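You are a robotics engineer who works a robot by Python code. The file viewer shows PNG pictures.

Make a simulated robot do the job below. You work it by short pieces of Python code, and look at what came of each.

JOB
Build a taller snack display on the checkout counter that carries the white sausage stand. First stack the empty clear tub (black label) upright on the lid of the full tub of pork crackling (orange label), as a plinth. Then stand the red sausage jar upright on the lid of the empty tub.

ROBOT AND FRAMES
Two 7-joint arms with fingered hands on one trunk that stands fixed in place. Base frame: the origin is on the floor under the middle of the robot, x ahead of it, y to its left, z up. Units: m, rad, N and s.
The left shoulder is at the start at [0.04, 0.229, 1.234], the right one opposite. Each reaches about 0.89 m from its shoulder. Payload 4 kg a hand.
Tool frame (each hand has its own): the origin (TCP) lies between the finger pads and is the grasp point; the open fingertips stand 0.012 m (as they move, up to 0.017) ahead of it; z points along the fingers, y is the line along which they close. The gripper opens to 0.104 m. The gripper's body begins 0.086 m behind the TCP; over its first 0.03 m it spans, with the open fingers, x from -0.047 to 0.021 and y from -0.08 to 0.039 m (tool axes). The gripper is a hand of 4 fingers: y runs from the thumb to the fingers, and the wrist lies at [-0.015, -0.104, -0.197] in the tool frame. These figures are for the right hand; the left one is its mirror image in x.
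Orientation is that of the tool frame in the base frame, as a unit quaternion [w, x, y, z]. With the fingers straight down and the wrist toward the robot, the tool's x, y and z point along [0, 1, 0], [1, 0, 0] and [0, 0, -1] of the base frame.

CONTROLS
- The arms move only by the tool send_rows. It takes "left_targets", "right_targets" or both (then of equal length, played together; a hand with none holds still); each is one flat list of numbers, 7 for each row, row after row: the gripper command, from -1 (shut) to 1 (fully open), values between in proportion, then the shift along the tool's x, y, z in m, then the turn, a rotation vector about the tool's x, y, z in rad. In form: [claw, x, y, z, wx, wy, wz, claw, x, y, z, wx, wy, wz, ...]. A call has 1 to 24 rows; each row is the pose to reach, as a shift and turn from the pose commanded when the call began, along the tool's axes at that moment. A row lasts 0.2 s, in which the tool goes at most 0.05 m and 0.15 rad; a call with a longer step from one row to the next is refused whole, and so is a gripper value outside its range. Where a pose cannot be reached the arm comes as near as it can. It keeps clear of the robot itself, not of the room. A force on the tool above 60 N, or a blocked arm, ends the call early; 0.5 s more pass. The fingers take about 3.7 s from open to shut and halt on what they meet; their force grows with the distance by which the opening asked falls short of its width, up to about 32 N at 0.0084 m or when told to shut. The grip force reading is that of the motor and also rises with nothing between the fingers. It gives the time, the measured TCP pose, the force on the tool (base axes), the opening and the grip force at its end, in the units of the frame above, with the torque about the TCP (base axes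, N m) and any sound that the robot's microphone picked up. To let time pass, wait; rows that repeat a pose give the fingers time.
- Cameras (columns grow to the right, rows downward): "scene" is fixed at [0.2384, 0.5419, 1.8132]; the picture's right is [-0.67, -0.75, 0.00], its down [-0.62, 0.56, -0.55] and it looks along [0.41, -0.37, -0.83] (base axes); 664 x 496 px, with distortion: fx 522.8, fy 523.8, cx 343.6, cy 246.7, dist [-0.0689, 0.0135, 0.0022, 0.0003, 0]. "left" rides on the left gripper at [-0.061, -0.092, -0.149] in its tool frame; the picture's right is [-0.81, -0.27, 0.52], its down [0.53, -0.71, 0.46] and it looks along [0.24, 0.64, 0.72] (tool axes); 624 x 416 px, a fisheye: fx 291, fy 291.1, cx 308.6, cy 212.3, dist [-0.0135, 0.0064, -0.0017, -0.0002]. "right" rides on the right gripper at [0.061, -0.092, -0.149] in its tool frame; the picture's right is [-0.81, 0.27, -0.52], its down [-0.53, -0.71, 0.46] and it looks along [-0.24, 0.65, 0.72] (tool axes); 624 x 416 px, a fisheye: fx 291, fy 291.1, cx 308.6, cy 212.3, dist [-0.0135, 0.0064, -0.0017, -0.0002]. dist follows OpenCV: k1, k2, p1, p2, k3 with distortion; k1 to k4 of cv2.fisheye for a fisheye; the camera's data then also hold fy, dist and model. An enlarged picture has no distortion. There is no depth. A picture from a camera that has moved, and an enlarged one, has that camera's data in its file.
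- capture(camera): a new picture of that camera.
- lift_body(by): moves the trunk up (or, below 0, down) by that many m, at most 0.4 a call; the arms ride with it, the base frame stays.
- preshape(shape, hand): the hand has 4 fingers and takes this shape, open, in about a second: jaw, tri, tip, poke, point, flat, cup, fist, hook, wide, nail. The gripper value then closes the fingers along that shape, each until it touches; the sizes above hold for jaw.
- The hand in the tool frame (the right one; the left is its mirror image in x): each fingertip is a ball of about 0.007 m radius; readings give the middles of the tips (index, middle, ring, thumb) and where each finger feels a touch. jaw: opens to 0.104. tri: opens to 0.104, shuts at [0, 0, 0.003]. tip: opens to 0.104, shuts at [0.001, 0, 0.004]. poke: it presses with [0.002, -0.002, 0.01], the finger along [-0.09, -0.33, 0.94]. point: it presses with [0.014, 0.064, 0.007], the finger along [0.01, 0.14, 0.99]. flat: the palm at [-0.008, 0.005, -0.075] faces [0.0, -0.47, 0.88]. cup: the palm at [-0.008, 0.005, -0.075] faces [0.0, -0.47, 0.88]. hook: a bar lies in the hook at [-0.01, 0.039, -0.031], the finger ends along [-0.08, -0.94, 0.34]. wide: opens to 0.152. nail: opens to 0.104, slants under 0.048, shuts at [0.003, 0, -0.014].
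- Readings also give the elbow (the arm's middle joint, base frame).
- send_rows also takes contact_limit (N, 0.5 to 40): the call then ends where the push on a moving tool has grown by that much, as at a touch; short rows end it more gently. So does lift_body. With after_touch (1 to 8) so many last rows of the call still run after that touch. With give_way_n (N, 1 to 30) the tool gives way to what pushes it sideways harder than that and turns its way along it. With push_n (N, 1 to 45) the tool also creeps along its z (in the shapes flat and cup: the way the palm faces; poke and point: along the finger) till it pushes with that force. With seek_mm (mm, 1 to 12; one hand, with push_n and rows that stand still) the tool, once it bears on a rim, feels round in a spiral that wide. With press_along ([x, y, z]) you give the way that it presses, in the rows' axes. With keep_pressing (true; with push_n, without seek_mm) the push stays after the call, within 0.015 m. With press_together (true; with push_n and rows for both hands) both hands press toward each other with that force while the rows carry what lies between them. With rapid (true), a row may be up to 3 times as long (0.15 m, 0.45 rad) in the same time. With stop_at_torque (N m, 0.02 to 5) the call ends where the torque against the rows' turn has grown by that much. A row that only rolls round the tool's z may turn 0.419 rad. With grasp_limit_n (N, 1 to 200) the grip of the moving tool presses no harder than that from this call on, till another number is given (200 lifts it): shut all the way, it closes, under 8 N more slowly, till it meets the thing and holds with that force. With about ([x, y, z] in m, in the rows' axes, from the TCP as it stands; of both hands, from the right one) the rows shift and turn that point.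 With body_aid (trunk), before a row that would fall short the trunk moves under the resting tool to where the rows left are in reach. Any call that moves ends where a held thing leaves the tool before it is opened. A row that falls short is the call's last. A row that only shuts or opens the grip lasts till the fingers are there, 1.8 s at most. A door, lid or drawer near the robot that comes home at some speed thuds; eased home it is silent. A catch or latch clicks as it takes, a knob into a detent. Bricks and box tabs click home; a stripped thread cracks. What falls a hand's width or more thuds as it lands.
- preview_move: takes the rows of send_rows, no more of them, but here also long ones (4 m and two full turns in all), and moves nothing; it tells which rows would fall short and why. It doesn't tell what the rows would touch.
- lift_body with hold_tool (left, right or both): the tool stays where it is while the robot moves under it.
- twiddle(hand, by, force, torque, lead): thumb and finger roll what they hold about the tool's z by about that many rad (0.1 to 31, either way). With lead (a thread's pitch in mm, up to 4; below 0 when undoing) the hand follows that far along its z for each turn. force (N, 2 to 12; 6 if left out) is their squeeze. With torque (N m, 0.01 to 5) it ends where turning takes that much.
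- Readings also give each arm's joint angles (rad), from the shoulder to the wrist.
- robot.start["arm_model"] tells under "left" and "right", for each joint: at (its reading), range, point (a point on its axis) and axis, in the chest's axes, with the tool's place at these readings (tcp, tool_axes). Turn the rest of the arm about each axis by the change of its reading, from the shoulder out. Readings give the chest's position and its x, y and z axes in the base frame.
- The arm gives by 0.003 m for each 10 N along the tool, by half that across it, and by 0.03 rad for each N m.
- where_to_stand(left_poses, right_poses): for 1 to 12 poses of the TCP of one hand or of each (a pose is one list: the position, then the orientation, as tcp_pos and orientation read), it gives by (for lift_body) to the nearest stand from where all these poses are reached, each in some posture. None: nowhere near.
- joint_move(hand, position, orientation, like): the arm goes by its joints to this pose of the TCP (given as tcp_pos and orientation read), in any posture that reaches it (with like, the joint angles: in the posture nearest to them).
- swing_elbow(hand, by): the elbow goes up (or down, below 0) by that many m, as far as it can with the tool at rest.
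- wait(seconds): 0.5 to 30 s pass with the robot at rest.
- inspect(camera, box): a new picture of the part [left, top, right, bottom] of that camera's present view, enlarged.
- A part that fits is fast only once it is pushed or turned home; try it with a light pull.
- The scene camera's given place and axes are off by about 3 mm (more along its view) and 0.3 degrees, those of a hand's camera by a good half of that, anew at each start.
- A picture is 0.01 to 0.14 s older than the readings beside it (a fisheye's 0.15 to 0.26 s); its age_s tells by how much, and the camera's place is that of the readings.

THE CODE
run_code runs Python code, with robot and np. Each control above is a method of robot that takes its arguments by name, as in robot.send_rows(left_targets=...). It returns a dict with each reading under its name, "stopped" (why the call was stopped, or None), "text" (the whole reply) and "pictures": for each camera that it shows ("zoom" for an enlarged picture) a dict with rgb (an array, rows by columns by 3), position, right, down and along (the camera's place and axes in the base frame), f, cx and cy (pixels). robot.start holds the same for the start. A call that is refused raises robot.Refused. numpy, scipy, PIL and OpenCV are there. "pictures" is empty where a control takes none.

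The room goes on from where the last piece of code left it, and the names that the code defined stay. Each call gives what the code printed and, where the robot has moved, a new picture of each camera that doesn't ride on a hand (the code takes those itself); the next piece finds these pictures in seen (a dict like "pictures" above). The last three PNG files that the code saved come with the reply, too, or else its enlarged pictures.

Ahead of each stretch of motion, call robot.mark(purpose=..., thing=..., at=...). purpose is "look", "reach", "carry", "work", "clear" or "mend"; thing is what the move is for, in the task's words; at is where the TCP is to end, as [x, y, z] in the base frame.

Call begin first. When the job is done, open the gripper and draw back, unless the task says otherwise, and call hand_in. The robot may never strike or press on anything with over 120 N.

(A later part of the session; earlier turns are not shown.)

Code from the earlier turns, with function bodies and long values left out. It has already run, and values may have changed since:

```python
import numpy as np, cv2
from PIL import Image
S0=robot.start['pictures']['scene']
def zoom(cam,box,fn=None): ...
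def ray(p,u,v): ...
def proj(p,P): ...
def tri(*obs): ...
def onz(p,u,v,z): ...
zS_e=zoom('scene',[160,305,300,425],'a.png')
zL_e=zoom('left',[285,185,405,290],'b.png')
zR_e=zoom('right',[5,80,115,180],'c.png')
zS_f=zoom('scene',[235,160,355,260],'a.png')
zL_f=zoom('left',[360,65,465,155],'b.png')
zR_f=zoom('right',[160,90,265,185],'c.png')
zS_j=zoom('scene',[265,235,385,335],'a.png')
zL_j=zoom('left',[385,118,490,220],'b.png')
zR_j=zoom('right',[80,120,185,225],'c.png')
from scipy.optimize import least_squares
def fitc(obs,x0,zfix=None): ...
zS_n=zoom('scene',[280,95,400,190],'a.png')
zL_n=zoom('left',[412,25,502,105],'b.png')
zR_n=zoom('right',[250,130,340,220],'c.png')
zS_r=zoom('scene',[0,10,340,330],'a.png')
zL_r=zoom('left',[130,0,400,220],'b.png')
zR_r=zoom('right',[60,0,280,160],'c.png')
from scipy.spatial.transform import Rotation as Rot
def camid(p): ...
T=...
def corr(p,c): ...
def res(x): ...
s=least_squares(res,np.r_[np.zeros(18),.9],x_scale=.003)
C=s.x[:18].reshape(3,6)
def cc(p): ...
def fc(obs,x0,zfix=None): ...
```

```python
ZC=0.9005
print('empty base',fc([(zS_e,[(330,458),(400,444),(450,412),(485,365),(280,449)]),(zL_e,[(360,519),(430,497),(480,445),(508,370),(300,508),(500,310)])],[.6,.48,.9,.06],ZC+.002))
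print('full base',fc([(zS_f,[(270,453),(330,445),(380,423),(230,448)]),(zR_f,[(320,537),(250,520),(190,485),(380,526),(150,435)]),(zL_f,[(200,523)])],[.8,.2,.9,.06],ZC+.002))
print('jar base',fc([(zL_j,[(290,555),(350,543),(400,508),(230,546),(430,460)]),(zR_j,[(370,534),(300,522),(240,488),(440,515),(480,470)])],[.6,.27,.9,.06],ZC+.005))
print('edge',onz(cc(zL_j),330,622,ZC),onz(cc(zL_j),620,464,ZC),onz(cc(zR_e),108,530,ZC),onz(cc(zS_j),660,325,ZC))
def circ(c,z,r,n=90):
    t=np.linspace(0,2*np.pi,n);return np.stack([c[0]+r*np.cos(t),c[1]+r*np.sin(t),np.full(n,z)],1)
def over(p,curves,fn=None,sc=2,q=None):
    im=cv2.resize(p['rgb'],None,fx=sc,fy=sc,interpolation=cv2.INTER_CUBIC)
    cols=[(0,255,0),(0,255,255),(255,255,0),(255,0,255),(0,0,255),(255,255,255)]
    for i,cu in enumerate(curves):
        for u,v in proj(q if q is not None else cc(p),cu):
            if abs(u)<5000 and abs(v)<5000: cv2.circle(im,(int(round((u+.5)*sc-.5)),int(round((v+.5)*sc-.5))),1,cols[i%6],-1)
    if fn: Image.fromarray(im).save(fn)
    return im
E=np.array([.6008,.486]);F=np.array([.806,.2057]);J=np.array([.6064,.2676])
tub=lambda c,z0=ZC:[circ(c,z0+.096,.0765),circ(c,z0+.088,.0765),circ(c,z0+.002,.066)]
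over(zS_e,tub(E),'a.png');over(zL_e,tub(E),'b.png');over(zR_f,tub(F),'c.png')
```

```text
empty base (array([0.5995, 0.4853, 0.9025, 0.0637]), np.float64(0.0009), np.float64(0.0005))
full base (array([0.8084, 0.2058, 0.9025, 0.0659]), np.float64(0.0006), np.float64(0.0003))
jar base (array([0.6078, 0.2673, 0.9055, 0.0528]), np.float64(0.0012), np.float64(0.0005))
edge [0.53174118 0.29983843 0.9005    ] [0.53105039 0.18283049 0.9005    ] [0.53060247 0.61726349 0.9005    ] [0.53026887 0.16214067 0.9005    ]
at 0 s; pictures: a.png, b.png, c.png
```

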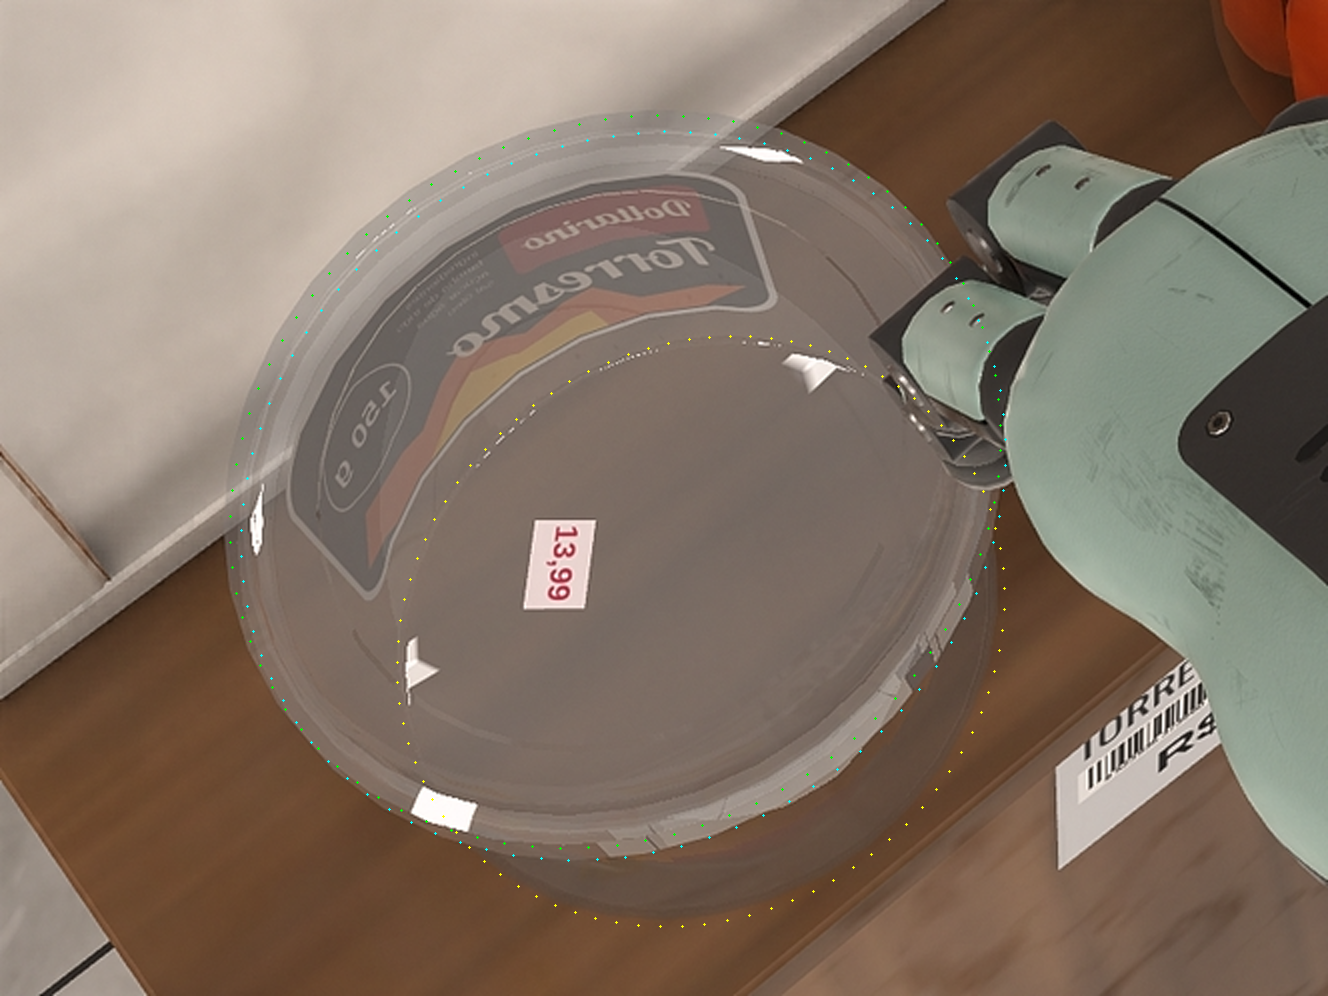

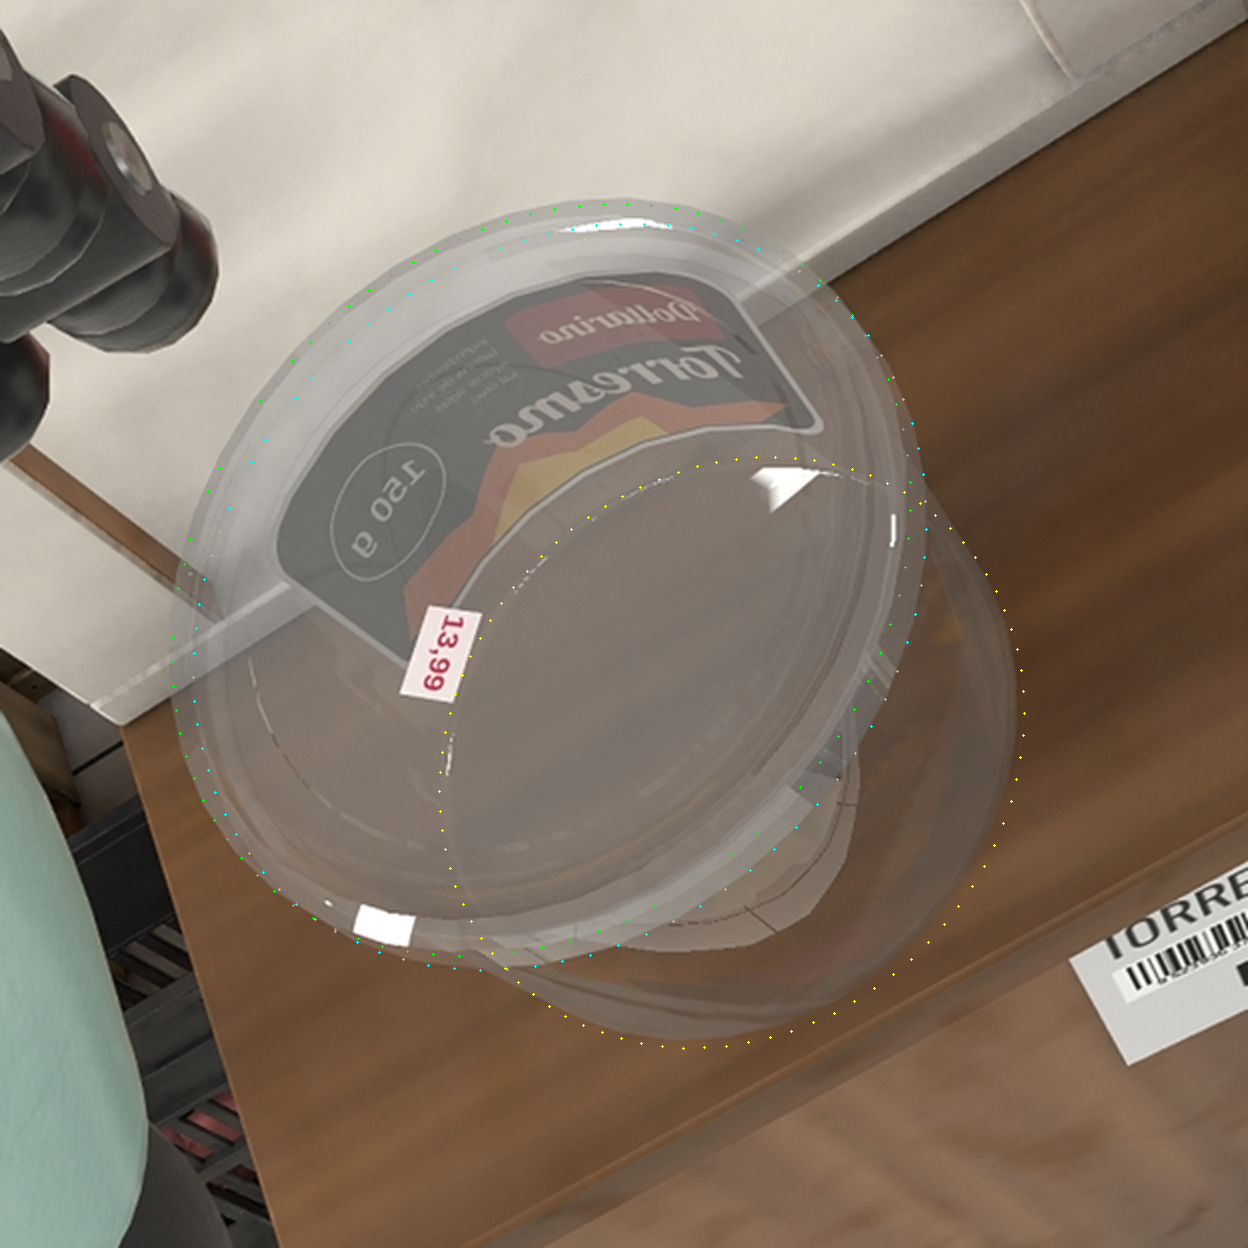

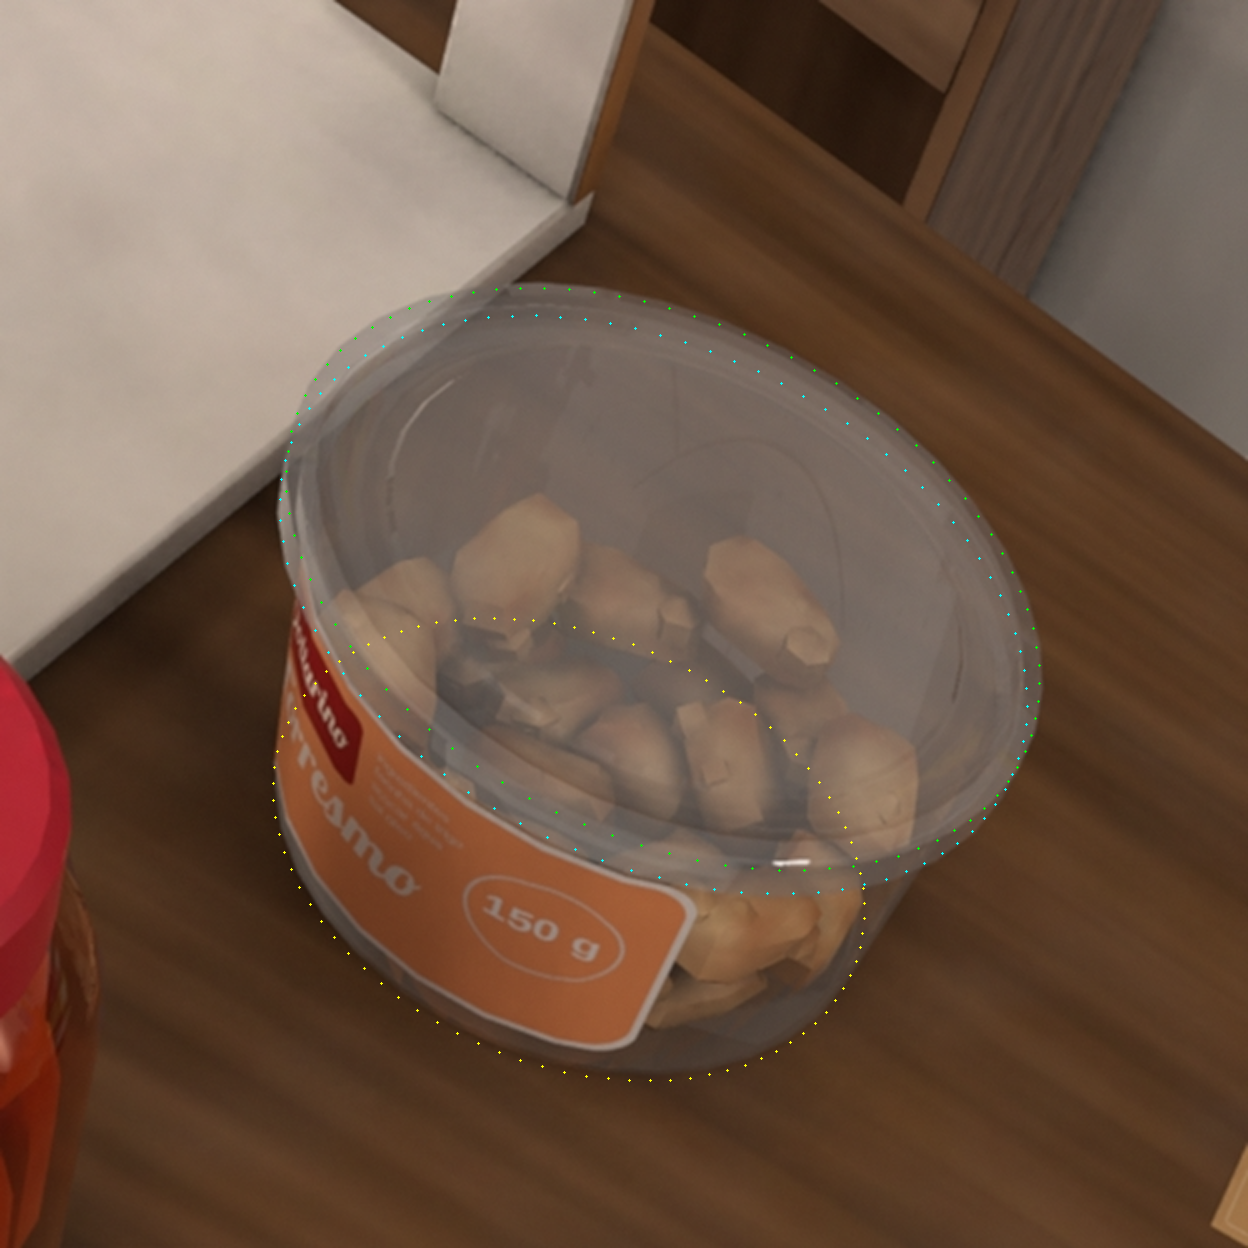

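```python
for n,ob,c in [('lab BR',[(zS_e,388,153),(zL_e,410,215)],E),('lab TR',[(zS_e,372,92),(zL_e,357,143)],E),('lab TL',[(zS_e,145,252),(zL_e,138,280)],E),
             ('f TR',[(zL_f,408,332),(zR_f,346,450)],F),('f 150',[(zS_f,406,342),(zL_f,373,410),(zR_f,271,464)],F)]:
    X,e=tri(*[(cc(p),u,v) for p,u,v in ob]);print(n,X.round(4),e,np.hypot(*(X[:2]-c)).round(4))
def sil(p,u,v,c):
    o,d=ray(cc(p),u,v);t=((c-o[:2])@d[:2])/(d[:2]@d[:2]);P=o+t*d;return round(np.hypot(*(P[:2]-c)),4),round(P[2],4)
print('tub sil',sil(zR_f,455,440,F),sil(zR_f,425,490,F),sil(zR_f,146,305,F),sil(zR_f,139,370,F),sil(zL_f,420,300,F),sil(zL_f,428,400,F),sil(zL_f,133,432,F),sil(zL_f,170,497,F))
print('jar sil',sil(zR_j,185,320,J),sil(zR_j,203,420,J),sil(zR_j,506,340,J),sil(zR_j,495,430,J),sil(zL_j,428,300,J),sil(zL_j,439,410,J),sil(zL_j,104,360,J),sil(zL_j,150,470,J))
AM=robot.start['arm_model']
def q2R(q): return Rot.from_quat([q[1],q[2],q[3],q[0]]).as_matrix()
def R2q(R): 
    x,y,z,w=Rot.from_matrix(R).as_quat();return [float(w),float(x),float(y),float(z)]
def fk(hand,q,st):
    m=AM[hand];R=np.eye(3);t=np.zeros(3);pts=[]
    for i in range(7):
        a=np.array(m['axis'][i]);p=np.array(m['point'][i]);pts.append(R@p+t)
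        Ri=Rot.from_rotvec(a/np.linalg.norm(a)*(q[i]-m['at'][i])).as_matrix()
        t=t+R@(p-Ri@p);R=R@Ri
    A=np.array(st['chest axes']).T;c=np.array(st['chest position'])
    return A@(R@np.array(m['tcp'])+t)+c,A@R@np.array(m['tool_axes']).T,np.array([A@p+c for p in pts])
print(fk('left',robot.start['left_joint angles'],robot.start))
def side(yaw,pitch=0):
    R=np.array([[0,0,1],[0,1,0],[-1,0,0.]])
    return Rot.from_euler('z',yaw,degrees=True).as_matrix()@Rot.from_euler('y',pitch,degrees=True).as_matrix()@R
P0=np.array(robot.start['left_tcp_pos']);R0m=q2R(robot.start['left_orientation'])
def row(g,P,R,Pc,Rc): return [float(g)]+list(map(float,Rc.T@(P-Pc)))+list(map(float,Rot.from_matrix(Rc.T@R).as_rotvec()))
for yaw in (-20,0,15):
    R=side(yaw);G=np.array([.61,.486,.957])
    rows=row(1,G-.13*R[:,2]+[0,0,.02],R,P0,R0m)+row(1,G,R,P0,R0m)+row(1,G+[-.02,0,.18],R,P0,R0m)+row(1,np.array([.6,.19,1.14]),side(0),P0,R0m)+row(1,np.array([.816,.206,1.06]),side(0),P0,R0m)
    print(yaw,robot.preview_move(left_targets=rows)['text'])
```

```text
lab BR [0.6418 0.4333 0.9199] [0.0001, 0.0001] 0.0667
lab TR [0.6392 0.4304 0.9849] [0.0002, 0.0002] 0.0676
lab TL [0.6487 0.5394 0.9731] [0.0003, 0.0003] 0.0717
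f TR [0.746  0.166  0.9764] [0.001, 0.001] 0.072
f 150 [0.741  0.1903 0.9494] [0.0015, 0.0011, 0.0004] 0.0668
tub sil (np.float64(0.068), np.float64(0.9455)) (np.float64(0.0666), np.float64(0.9037)) (np.float64(0.0693), np.float64(0.9483)) (np.float64(0.0663), np.float64(0.9063)) (np.float64(0.0693), np.float64(0.958)) (np.float64(0.0643), np.float64(0.8944)) (np.float64(0.069), np.float64(0.9529)) (np.float64(0.0656), np.float64(0.8989))
jar sil (np.float64(0.0549), np.float64(1.0091)) (np.float64(0.0558), np.float64(0.935)) (np.float64(0.0536), np.float64(1.0126)) (np.float64(0.056), np.float64(0.9357)) (np.float64(0.0567), np.float64(0.9927)) (np.float64(0.0553), np.float64(0.9185)) (np.float64(0.0534), np.float64(1.0168)) (np.float64(0.0556), np.float64(0.9346))
(array([0.3698084 , 0.44091564, 1.28420179]), array([[ 4.28867198e-04,  9.99869060e-01,  1.53932985e-02],
       [ 9.99995562e-01, -5.02570496e-04,  4.61731148e-03],
       [ 4.53997539e-03,  1.53892983e-02, -9.99864464e-01]]), array([[0.04040703, 0.1587    , 1.23408503],
       [0.04040703, 0.2296    , 1.23408503],
       [0.03684378, 0.33279416, 1.24020615],
       [0.05010951, 0.57277326, 1.27611218],
       [0.12385027, 0.55344059, 1.34893558],
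       [0.2623222 , 0.45509991, 1.47990945],
       [0.29606827, 0.45531585, 1.43647415]]))
-20 every row is in reach
left fingertips at the last pose, as now bent (base frame): [[0.818, 0.264, 1.068], [0.819, 0.265, 1.051], [0.815, 0.266, 1.034], [0.817, 0.147, 1.062]]
0 every row is in reach
left fingertips at the last pose, as now bent (base frame): [[0.818, 0.264, 1.068], [0.819, 0.265, 1.051], [0.815, 0.266, 1.034], [0.817, 0.147, 1.062]]
15 every row is in reach
left fingertips at the last pose, as now bent (base frame): [[0.818, 0.264, 1.068], [0.819, 0.265, 1.051], [0.815, 0.266, 1.034], [0.817, 0.147, 1.062]]
at 0 s; pictures: scene
```

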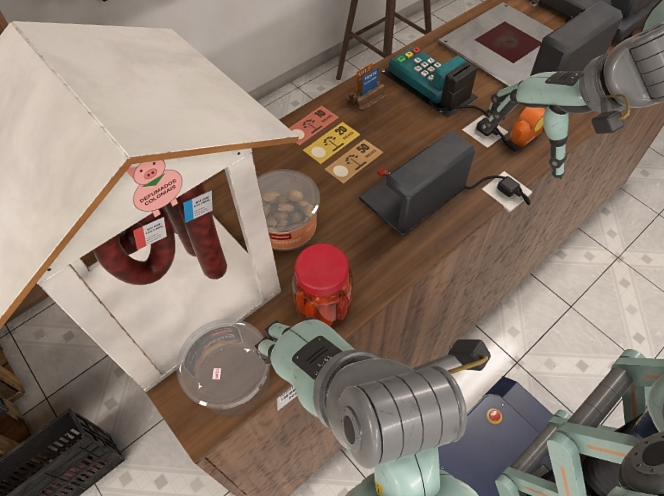

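```python
from scipy.interpolate import CubicSpline, PchipInterpolator
from scipy.spatial.transform import Slerp
cur={'P':P0.copy(),'R':R0m.copy(),'g':1.0}
def bez(ctrl,n=200):
    ctrl=np.array(ctrl,float);t=np.linspace(0,1,n)[:,None,None];c=np.repeat(ctrl[None],n,0)
    while c.shape[1]>1: c=c[:,:-1]*(1-t)+c[:,1:]*t
    return c[:,0]
def sample(path,R1,n,g1=None,rspan=(0,1),gspan=(0,1),ease=.6):
    s=np.r_[0,np.cumsum(np.linalg.norm(np.diff(path,axis=0),axis=1))];s=s/max(s[-1],1e-9) if s[-1]>0 else np.linspace(0,1,len(path))
    t=np.arange(1,n+1)/n;u=(1-ease)*t+ease*(3*t**2-2*t**3)
    sl=Slerp([0,1],Rot.from_matrix([cur['R'],R1]));g1=cur['g'] if g1 is None else g1
    f=lambda x,sp:float(np.clip((x-sp[0])/(sp[1]-sp[0]),0,1))
    return [(cur['g']+(g1-cur['g'])*f(x,gspan),np.array([np.interp(x,s,path[:,k]) for k in range(3)]),sl(f(x,rspan)).as_matrix()) for x in u]
def torows(poses): return sum([row(g,P,R,cur['P'],cur['R']) for g,P,R in poses],[])
def show(r):
    print({k:v for k,v in r.items() if (k.startswith('left') or k in('stopped','time_s','chest position') or not(k.startswith('right') or k in('text','pictures','chest axes')))})
def go(poses,**kw):
    global last
    r=robot.send_rows(left_targets=torows(poses),**kw);last=r
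    if r['stopped'] is None: cur['g'],cur['P'],cur['R']=poses[-1]
    else: cur['P']=np.array(r['left_tcp_pos']);cur['R']=q2R(r['left_orientation'])
    show(r)
    print('err',(np.array(r['left_tcp_pos'])-poses[-1][1]).round(4),Rot.from_matrix(q2R(r['left_orientation'])@poses[-1][2].T).as_rotvec().round(4))
    return r
pre=np.array([.485,.486,.962])
poses=sample(bez([P0,[.39,.46,1.12],[.41,.486,.97],pre]),side(0),19,rspan=(0,.95),ease=.5)
print(robot.preview_move(left_targets=torows(poses))['text'])
robot.mark(purpose='reach',thing='empty clear tub (black label)',at=[.607,.486,.958])
r=robot.preshape(shape='wide',hand='left');show(r)
r=go(poses)
L1=robot.capture(camera='left')['pictures']['left'];Image.fromarray(L1['rgb']).save('a.png')
zS1=zoom('scene',[130,290,400,495],'b.png')
R1=robot.capture(camera='right')['pictures']['right'];Image.fromarray(R1['rgb']).save('c.png')
```

```text
every row is in reach
left fingertips at the last pose, as now bent (base frame): [[0.487, 0.544, 0.968], [0.488, 0.545, 0.951], [0.484, 0.546, 0.934], [0.486, 0.427, 0.962]]
{'stopped': None, 'time_s': 0.9, 'left_tcp_pos': [0.3871, 0.4407, 1.2791], 'left_orientation': [-0.001, 0.707, 0.707, 0.003], 'left_force': [-0.2, -0.2, -0.3], 'left_ft_torque': [-0.02, 0.0, 0.01], 'left_gripper_width': 0.1509, 'left_grasp_force': 0.0, 'left_shape': 'wide', 'left_fingertips': [[-0.0062, 0.0818, -0.0135], [0.0104, 0.0795, -0.0109], [0.028, 0.0801, -0.0127], [-0.0005, -0.0831, -0.0137]], 'left_joint angles': [0.503, 1.632, 0.291, 2.03, 1.681, -1.665, 0.475], 'left_elbow': [0.052, 0.5739, 1.2759], 'trunk travel left (down, up)': [-0.439, 0.068], 'chest position': [0.0168, 0.0007, 1.2338]}
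{'stopped': None, 'time_s': 5.7, 'left_tcp_pos': [0.4832, 0.4848, 0.961], 'left_orientation': [0.708, 0.0, 0.707, 0.001], 'left_force': [-1.0, 0.5, 0.0], 'left_ft_torque': [-0.01, 0.0, 0.01], 'left_gripper_width': 0.1517, 'left_grasp_force': 0.0, 'left_shape': 'wide', 'left_fingertips': [[-0.0048, 0.0825, -0.0148], [0.0107, 0.0839, -0.0127], [0.0278, 0.0837, -0.0165], [0.0003, -0.0831, -0.0146]], 'left_joint angles': [-0.068, -0.216, 0.684, 2.039, 0.211, -0.278, 1.253], 'left_elbow': [0.0394, 0.1722, 0.8952], "left joints allow a turn about the tool's z of": [5.061, 0.0], 'trunk travel left (down, up)': [-0.439, 0.068], 'chest position': [0.0169, 0.0007, 1.2339]}
err [-0.0018 -0.0012 -0.001 ] [ 0.0014 -0.0014  0.0014]
at 6 s; pictures: scene, a.png, b.png, c.png
```

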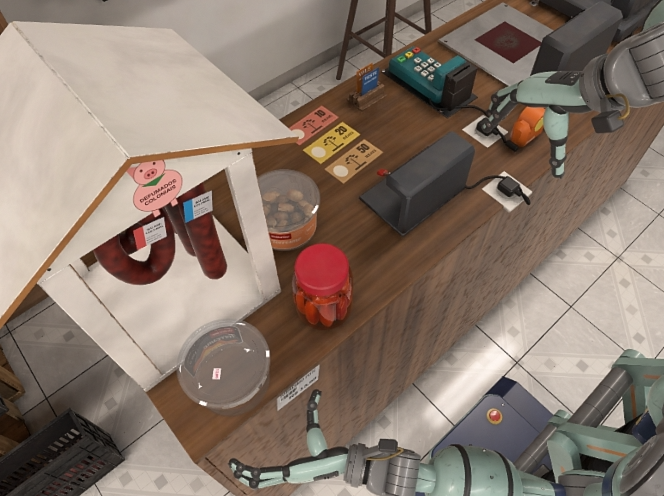

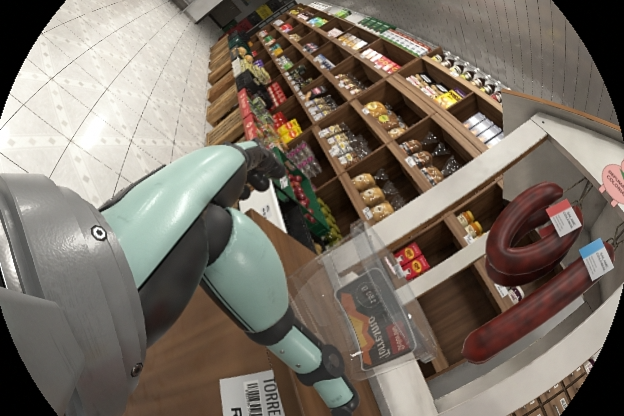

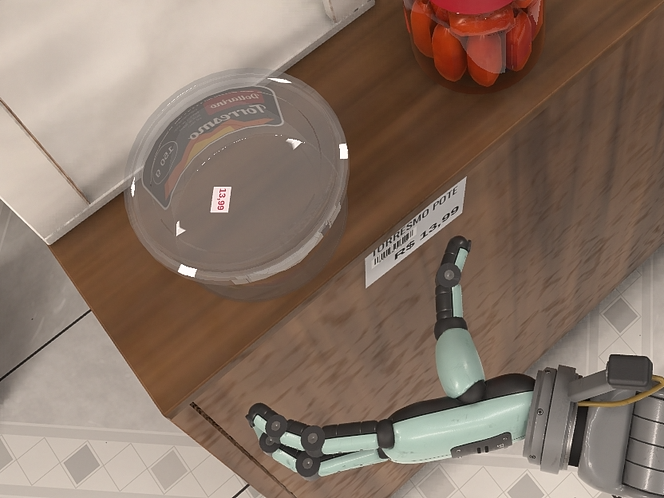

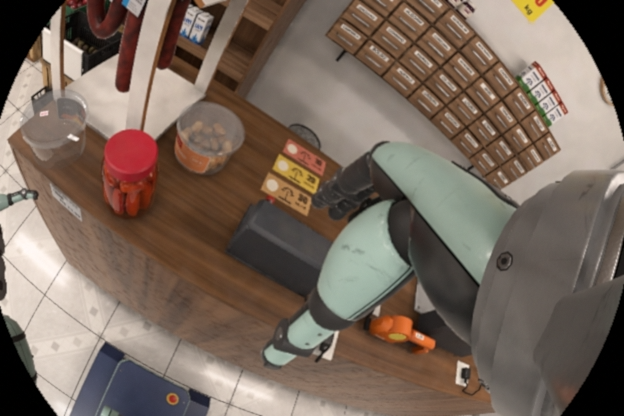

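```python
zH=zoom('scene',[215,375,375,495])
Pm=np.array(last['left_tcp_pos']);Rm=q2R(last['left_orientation'])
tips=Pm+np.array(last['left_fingertips'])@Rm.T
def rect(p,cx,cy,z,half=.14,res=.0003):
    n=int(2*half/res);a=(np.arange(n)-n/2)*res
    Y,X=np.meshgrid(cy-a,cx-a);P=np.stack([X.ravel(),Y.ravel(),np.full(n*n,z)],1)
    D=P-p['position'];w=D@p['along']
    u=(p['f']*(D@p['right'])/w+p['cx']).reshape(n,n).astype('f4');v=(p['f']*(D@p['down'])/w+p['cy']).reshape(n,n).astype('f4')
    im=cv2.remap(p['rgb'],u,v,cv2.INTER_CUBIC)
    return im,(lambda x,y:(int(round(n/2-(y-cy)/res)),int(round(n/2-(x-cx)/res))))
im,px=rect(cc(zH),Pm[0]-.03,Pm[1],Pm[2])
for t in tips: cv2.circle(im,px(*onz(cc(zH),*proj(cc(zH),t)[0],Pm[2])[:2]),int(.007/.0003),(255,0,0),1)
cv2.drawMarker(im,px(*Pm[:2]),(255,255,0))
for d,col in ((0,(0,255,0)),(-.012,(0,255,255))): cv2.circle(im,px(Pm[0]+d,Pm[1]),int(.069/.0003),col,1)
Image.fromarray(im).save('a.png')
zR1=zoom('right',[0,180,50,215]);over(zR1,[tips],'b.png',1)
zL1=zoom('left',[280,200,450,400]);over(zL1,tub(E)+[tips],'c.png',2,q=zL1)
```

```text
at 6 s; pictures: a.png, b.png, c.png
```

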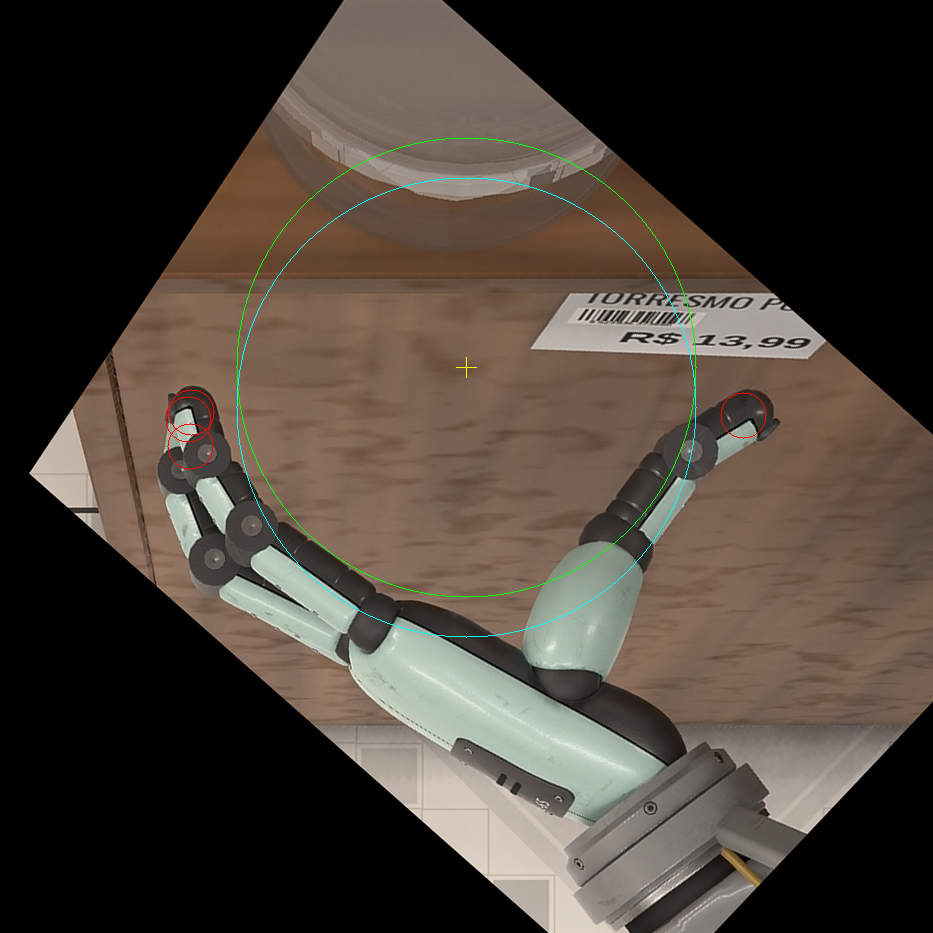

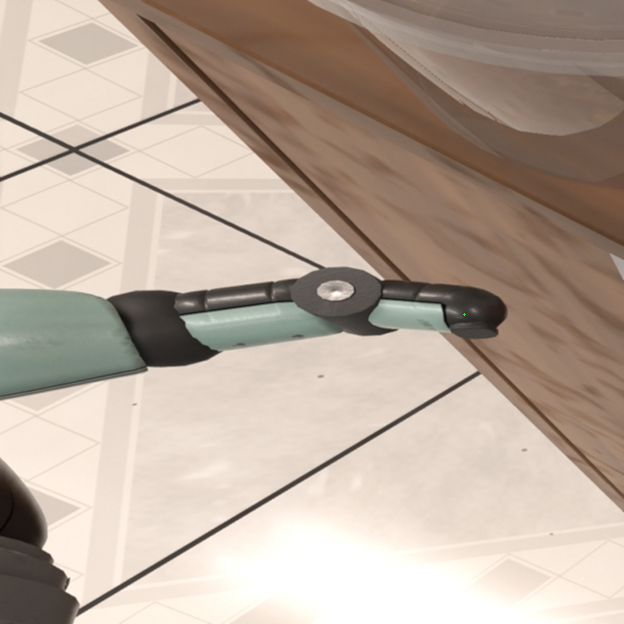

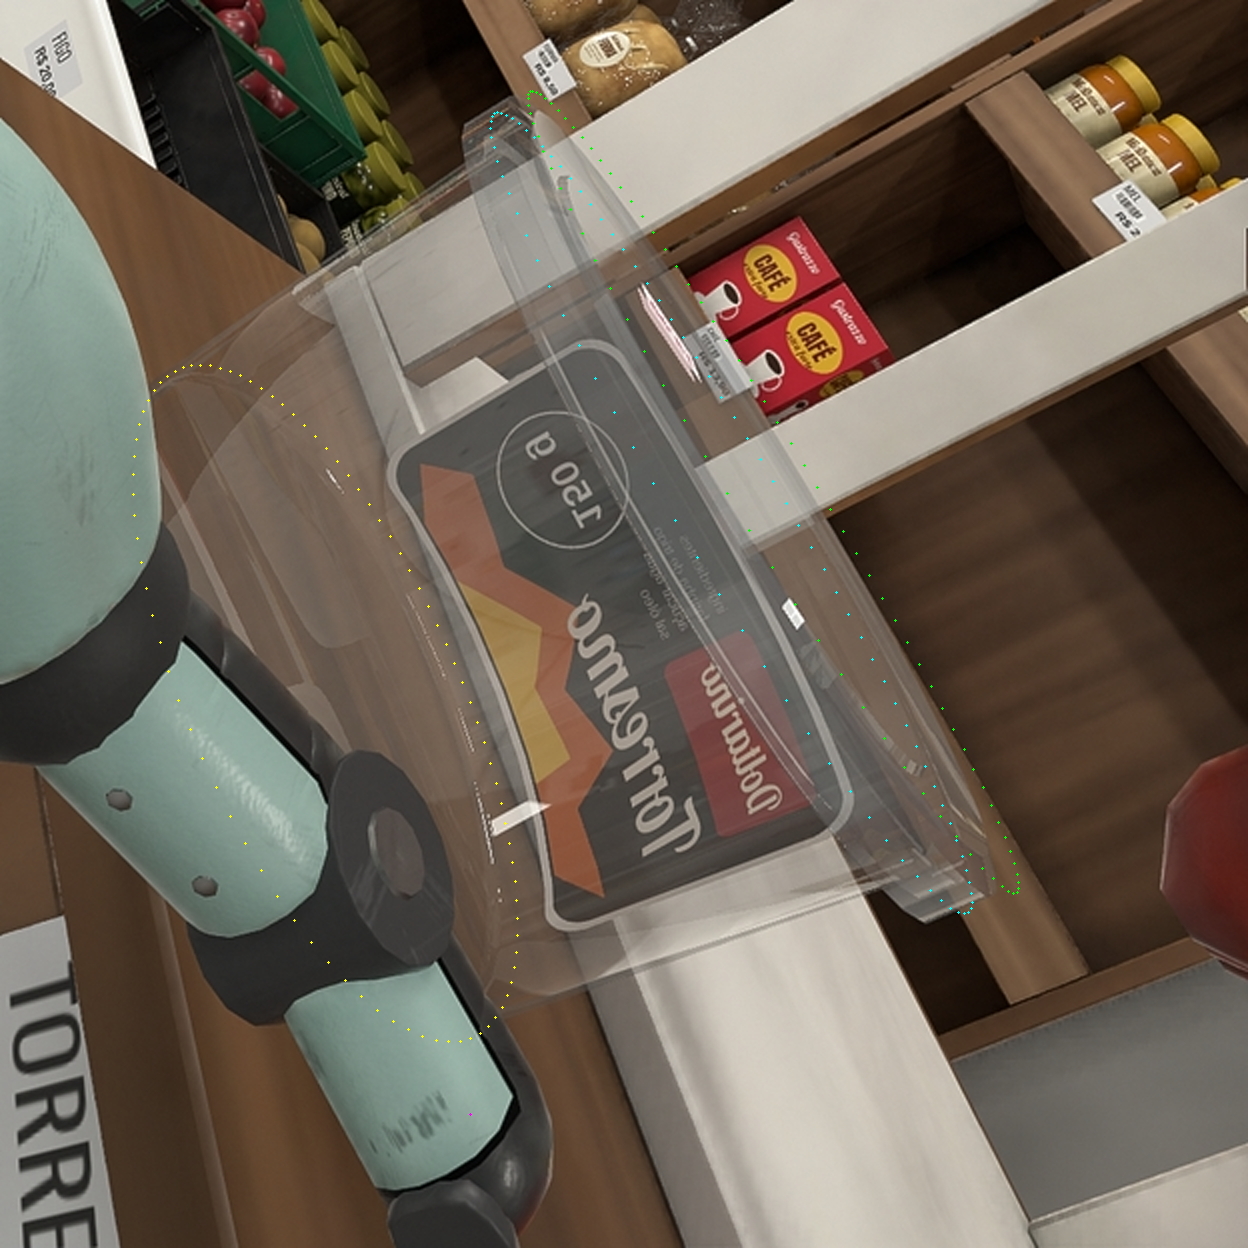

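```python
zRH=zoom('scene',[465,60,625,190],'b.png')
Pr=np.array(last['right_tcp_pos']);Rr=q2R(last['right_orientation'])
def rect_tool(p,P0_,R_,x=0,half=.14,res=.0003):
    n=int(2*half/res);a=(np.arange(n)-n/2)*res
    Y,Z=np.meshgrid(-a,-.03-a);P=P0_+np.stack([np.full(n*n,x),Y.ravel(),Z.ravel()],1)@R_.T
    D=P-p['position'];w=D@p['along']
    u=(p['f']*(D@p['right'])/w+p['cx']).reshape(n,n).astype('f4');v=(p['f']*(D@p['down'])/w+p['cy']).reshape(n,n).astype('f4')
    return cv2.remap(p['rgb'],u,v,cv2.INTER_CUBIC),(lambda y,z:(int(round(n/2-y/res)),int(round(n/2-(z+.03)/res))))
im,px=rect_tool(cc(zRH),Pr,Rr)
for t in last['right_fingertips']: cv2.circle(im,px(t[1],t[2]),23,(255,0,0),1)
cv2.drawMarker(im,px(0,0),(255,255,0));Image.fromarray(im).save('a.png')
zRT=zoom('right',[250,250,380,380],'c.png')
```

```text
at 6 s; pictures: b.png, a.png, c.png
```

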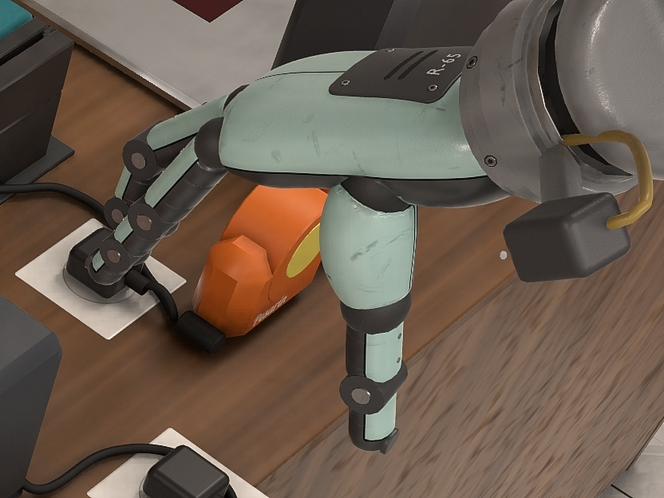

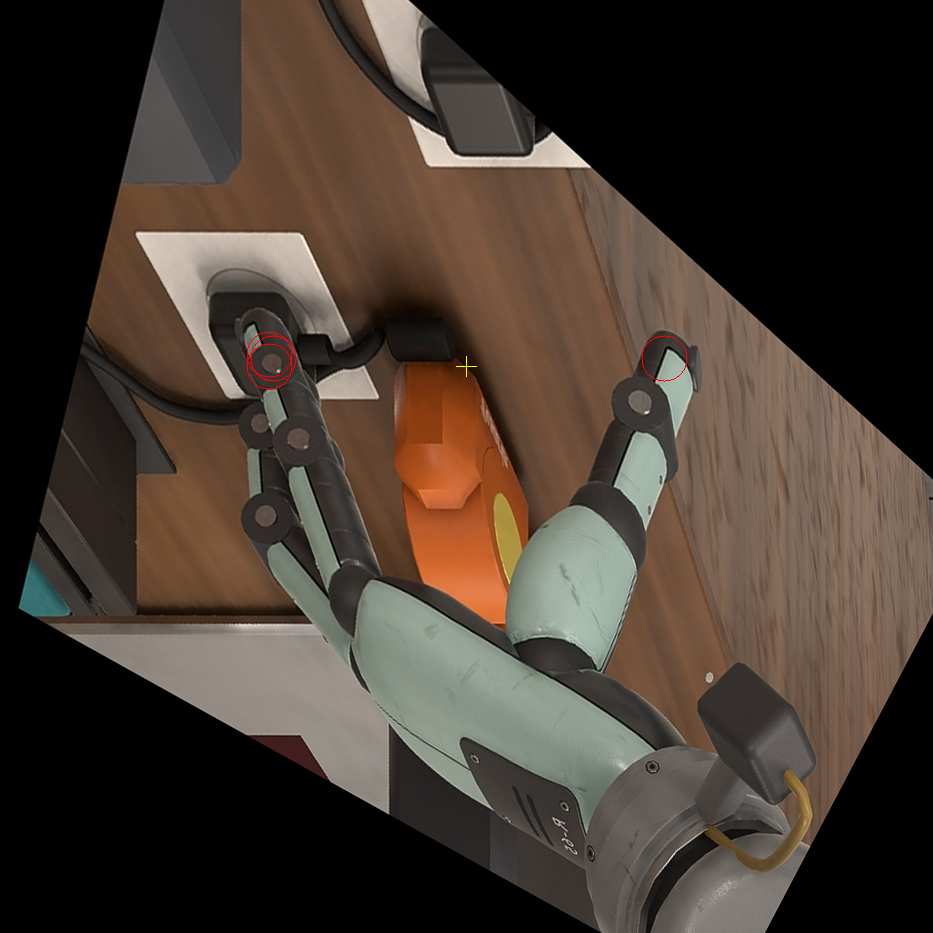

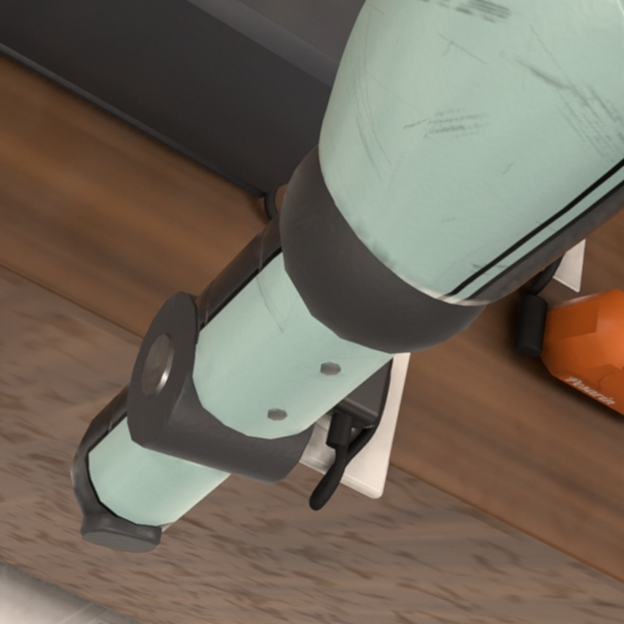

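```python
E=np.array([.6000,.4857])
G=np.array([E[0]-.008,E[1]-.008,.953])
robot.mark(purpose='reach',thing='empty clear tub (black label)',at=G.tolist())
r=go(sample(bez([cur['P'],[.53,G[1],G[2]+.002],G]),side(0),8,ease=.9))
def handview(fn):
    Pm=np.array(last['left_tcp_pos']);u,v=proj(S0,Pm)[0]
    b=[int(max(0,u-85)),int(max(0,v-64)),int(min(663,u+85)),int(min(495,v+64))]
    return zoom('scene',b,fn)
zA=handview('a.png')
r=go([(-1,cur['P'],cur['R'])],grasp_limit_n=6)
print(r['text'])
zB=handview('b.png')
L2=robot.capture(camera='left')['pictures']['left'];Image.fromarray(L2['rgb']).save('c.png')
```

```text
{'stopped': None, 'time_s': 9.8, 'left_tcp_pos': [0.5907, 0.4776, 0.9533], 'left_orientation': [0.708, 0.0, 0.707, 0.001], 'left_force': [-0.7, -0.3, -0.2], 'left_ft_torque': [0.0, 0.02, 0.01], 'left_gripper_width': 0.1517, 'left_grasp_force': 0.1, 'left_shape': 'wide', 'left_fingertips': [[-0.0048, 0.0825, -0.0148], [0.0107, 0.0839, -0.0127], [0.0278, 0.0837, -0.0165], [0.0003, -0.0831, -0.0146]], 'left_joint angles': [0.023, 0.175, 0.264, 1.747, -0.934, -0.471, 2.627], 'left_elbow': [0.0799, 0.2982, 0.8979], "left joints allow a turn about the tool's z of": [0.175, -2.967], 'trunk travel left (down, up)': [-0.439, 0.068], 'chest position': [0.017, 0.0007, 1.2337]}
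err [-0.0013 -0.0001  0.0003] [ 0.0014 -0.0014  0.0014]
{'stopped': None, 'time_s': 11.3, 'left_tcp_pos': [0.5905, 0.4779, 0.9534], 'left_orientation': [0.708, 0.001, 0.707, 0.0], 'left_force': [-0.2, 0.6, 0.5], 'left_mean force': [-0.09, -0.01, -0.22], 'left_ft_torque': [-0.02, -0.01, 0.01], 'left_gripper_width': 0.133, 'left_grasp_force': 6.1, 'left_shape': 'wide', 'left_fingertips': [[-0.0063, 0.0704, -0.006], [0.0109, 0.0711, -0.0042], [0.0282, 0.0687, -0.0059], [0.0005, -0.0731, -0.0059]], 'left_touch': [[-0.005, 0.0639, -0.0061], None, None, [0.0016, -0.0585, -0.0194]], 'left_joint angles': [0.023, 0.176, 0.264, 1.747, -0.934, -0.469, 2.627], 'left_elbow': [0.0799, 0.2982, 0.8979], "left joints allow a turn about the tool's z of": [0.175, -2.967], 'trunk travel left (down, up)': [-0.439, 0.068], 'chest position': [0.0169, 0.0008, 1.2337]}
err [-0.0015  0.0002  0.0004] [ 0.0014 -0.0014 -0.0014]
time_s: 11.3
left_tcp_pos: [0.5905, 0.4779, 0.9534]
left_orientation: [0.708, 0.001, 0.707, 0.0]
left_force: [-0.2, 0.6, 0.5]
left_mean force: [-0.09, -0.01, -0.22]
left_ft_torque: [-0.02, -0.01, 0.01]
left_gripper_width: 0.133
left_grasp_force: 6.1
left_shape: wide
left_fingertips: [[-0.0063, 0.0704, -0.006], [0.0109, 0.0711, -0.0042], [0.0282, 0.0687, -0.0059], [0.0005, -0.0731, -0.0059]]
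left_touch: [[-0.005, 0.0639, -0.0061], -, -, [0.0016, -0.0585, -0.0194]]
left_joint angles: [0.023, 0.176, 0.264, 1.747, -0.934, -0.469, 2.627]
left_elbow: [0.0799, 0.2982, 0.8979]
right_tcp_pos: [0.4544, 0.0223, 1.2892]
right_orientation: [0.001, 0.708, 0.706, -0.001]
right_force: [-0.1, 0.2, 0.4]
right_mean force: [0.04, -0.04, -0.06]
right_ft_torque: [-0.02, 0.0, 0.0]
right_gripper_width: 0.1037
right_grasp_force: 0.1
right_shape: jaw
right_fingertips: [[0.0063, 0.058, 0.0027], [-0.0111, 0.0592, 0.0037], [-0.0274, 0.0592, 0.0002], [-0.0003, -0.0591, 0.0025]]
right_joint angles: [2.169, 0.3, -1.422, 1.819, -1.595, 1.714, -1.63]
right_elbow: [0.317, -0.3051, 1.4289]
left joints allow a turn about the tool's z of: [0.175, -2.967]
trunk travel left (down, up): [-0.439, 0.068]
chest position: [0.0169, 0.0008, 1.2337]
chest axes: [[0.9999, 0.0, -0.0134], [0.0, 1.0, -0.0001], [0.0134, 0.0001, 0.9999]]
at 11 s; pictures: scene, a.png, b.png, c.png
```

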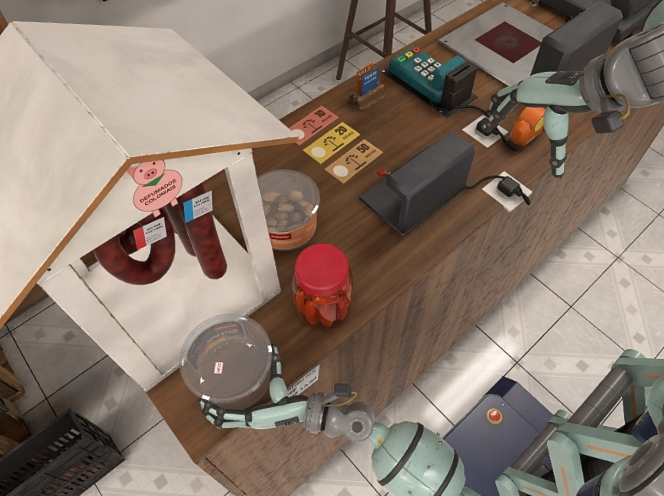

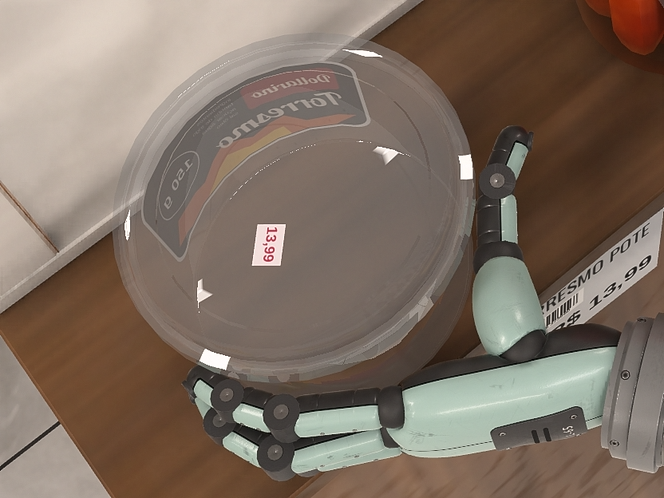

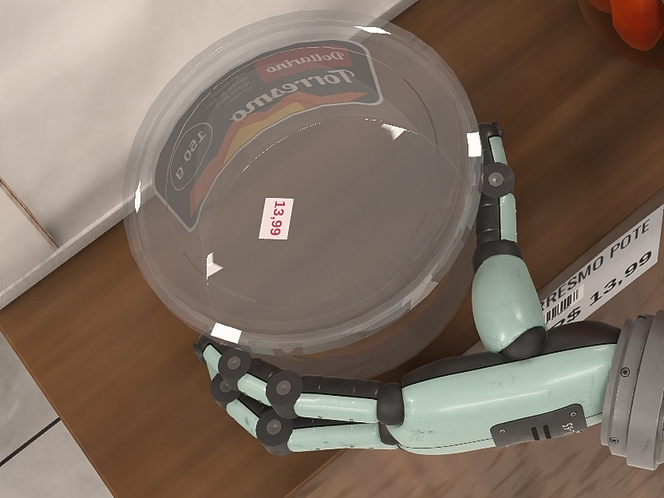

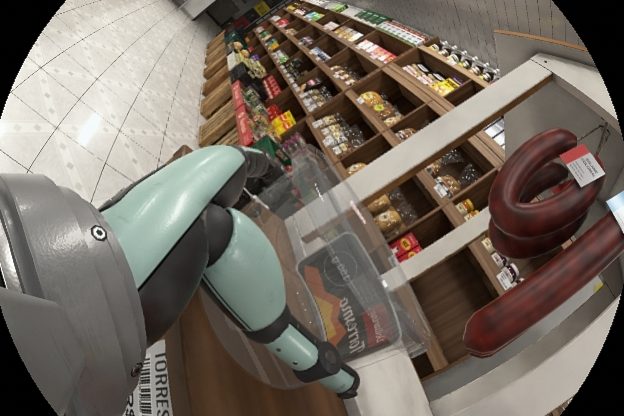

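```python
print('before',onz(cc(zA),269,245,.9975),'after',onz(cc(zB),276,218.5,.9975))
zL2=zoom('left',[210,140,440,400],'a.png')
robot.mark(purpose='carry',thing='empty clear tub (black label)',at=[.787,.205,1.049])
r=go(sample(bez([cur['P'],cur['P']+[-.002,0,.015],cur['P']+[-.006,0,.03]]),side(0),5,ease=.9))
zL3=zoom('left',[210,140,440,400],'b.png')
zC=handview('c.png')
```

```text
before [0.59034246 0.50643857 0.9975    ] after [0.59672281 0.49870421 0.9975    ]
{'stopped': None, 'time_s': 12.6, 'left_tcp_pos': [0.5839, 0.4783, 0.9827], 'left_orientation': [0.708, 0.001, 0.707, 0.0], 'left_force': [0.1, 1.0, -0.3], 'left_ft_torque': [-0.02, 0.0, -0.03], 'left_gripper_width': 0.1218, 'left_grasp_force': 5.9, 'left_shape': 'wide', 'left_fingertips': [[-0.0056, 0.0676, -0.0025], [0.0112, 0.0669, -0.0007], [0.0267, 0.0696, -0.0062], [0.0001, -0.07, -0.0046]], 'left_touch': [[-0.0071, 0.0614, -0.0059], [0.0104, 0.0604, 0.0006], None, [-0.0011, -0.0654, -0.002]], 'left_joint angles': [0.007, 0.227, 0.241, 1.843, -0.803, -0.56, 2.529], 'left_elbow': [0.0732, 0.3161, 0.8997], "left joints allow a turn about the tool's z of": [0.175, -2.793], 'trunk travel left (down, up)': [-0.439, 0.068], 'chest position': [0.0168, 0.0008, 1.2337]}
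err [-0.0021  0.0006 -0.0003] [ 0.0014 -0.0014 -0.0014]
at 13 s; pictures: scene, a.png, b.png, c.png
```

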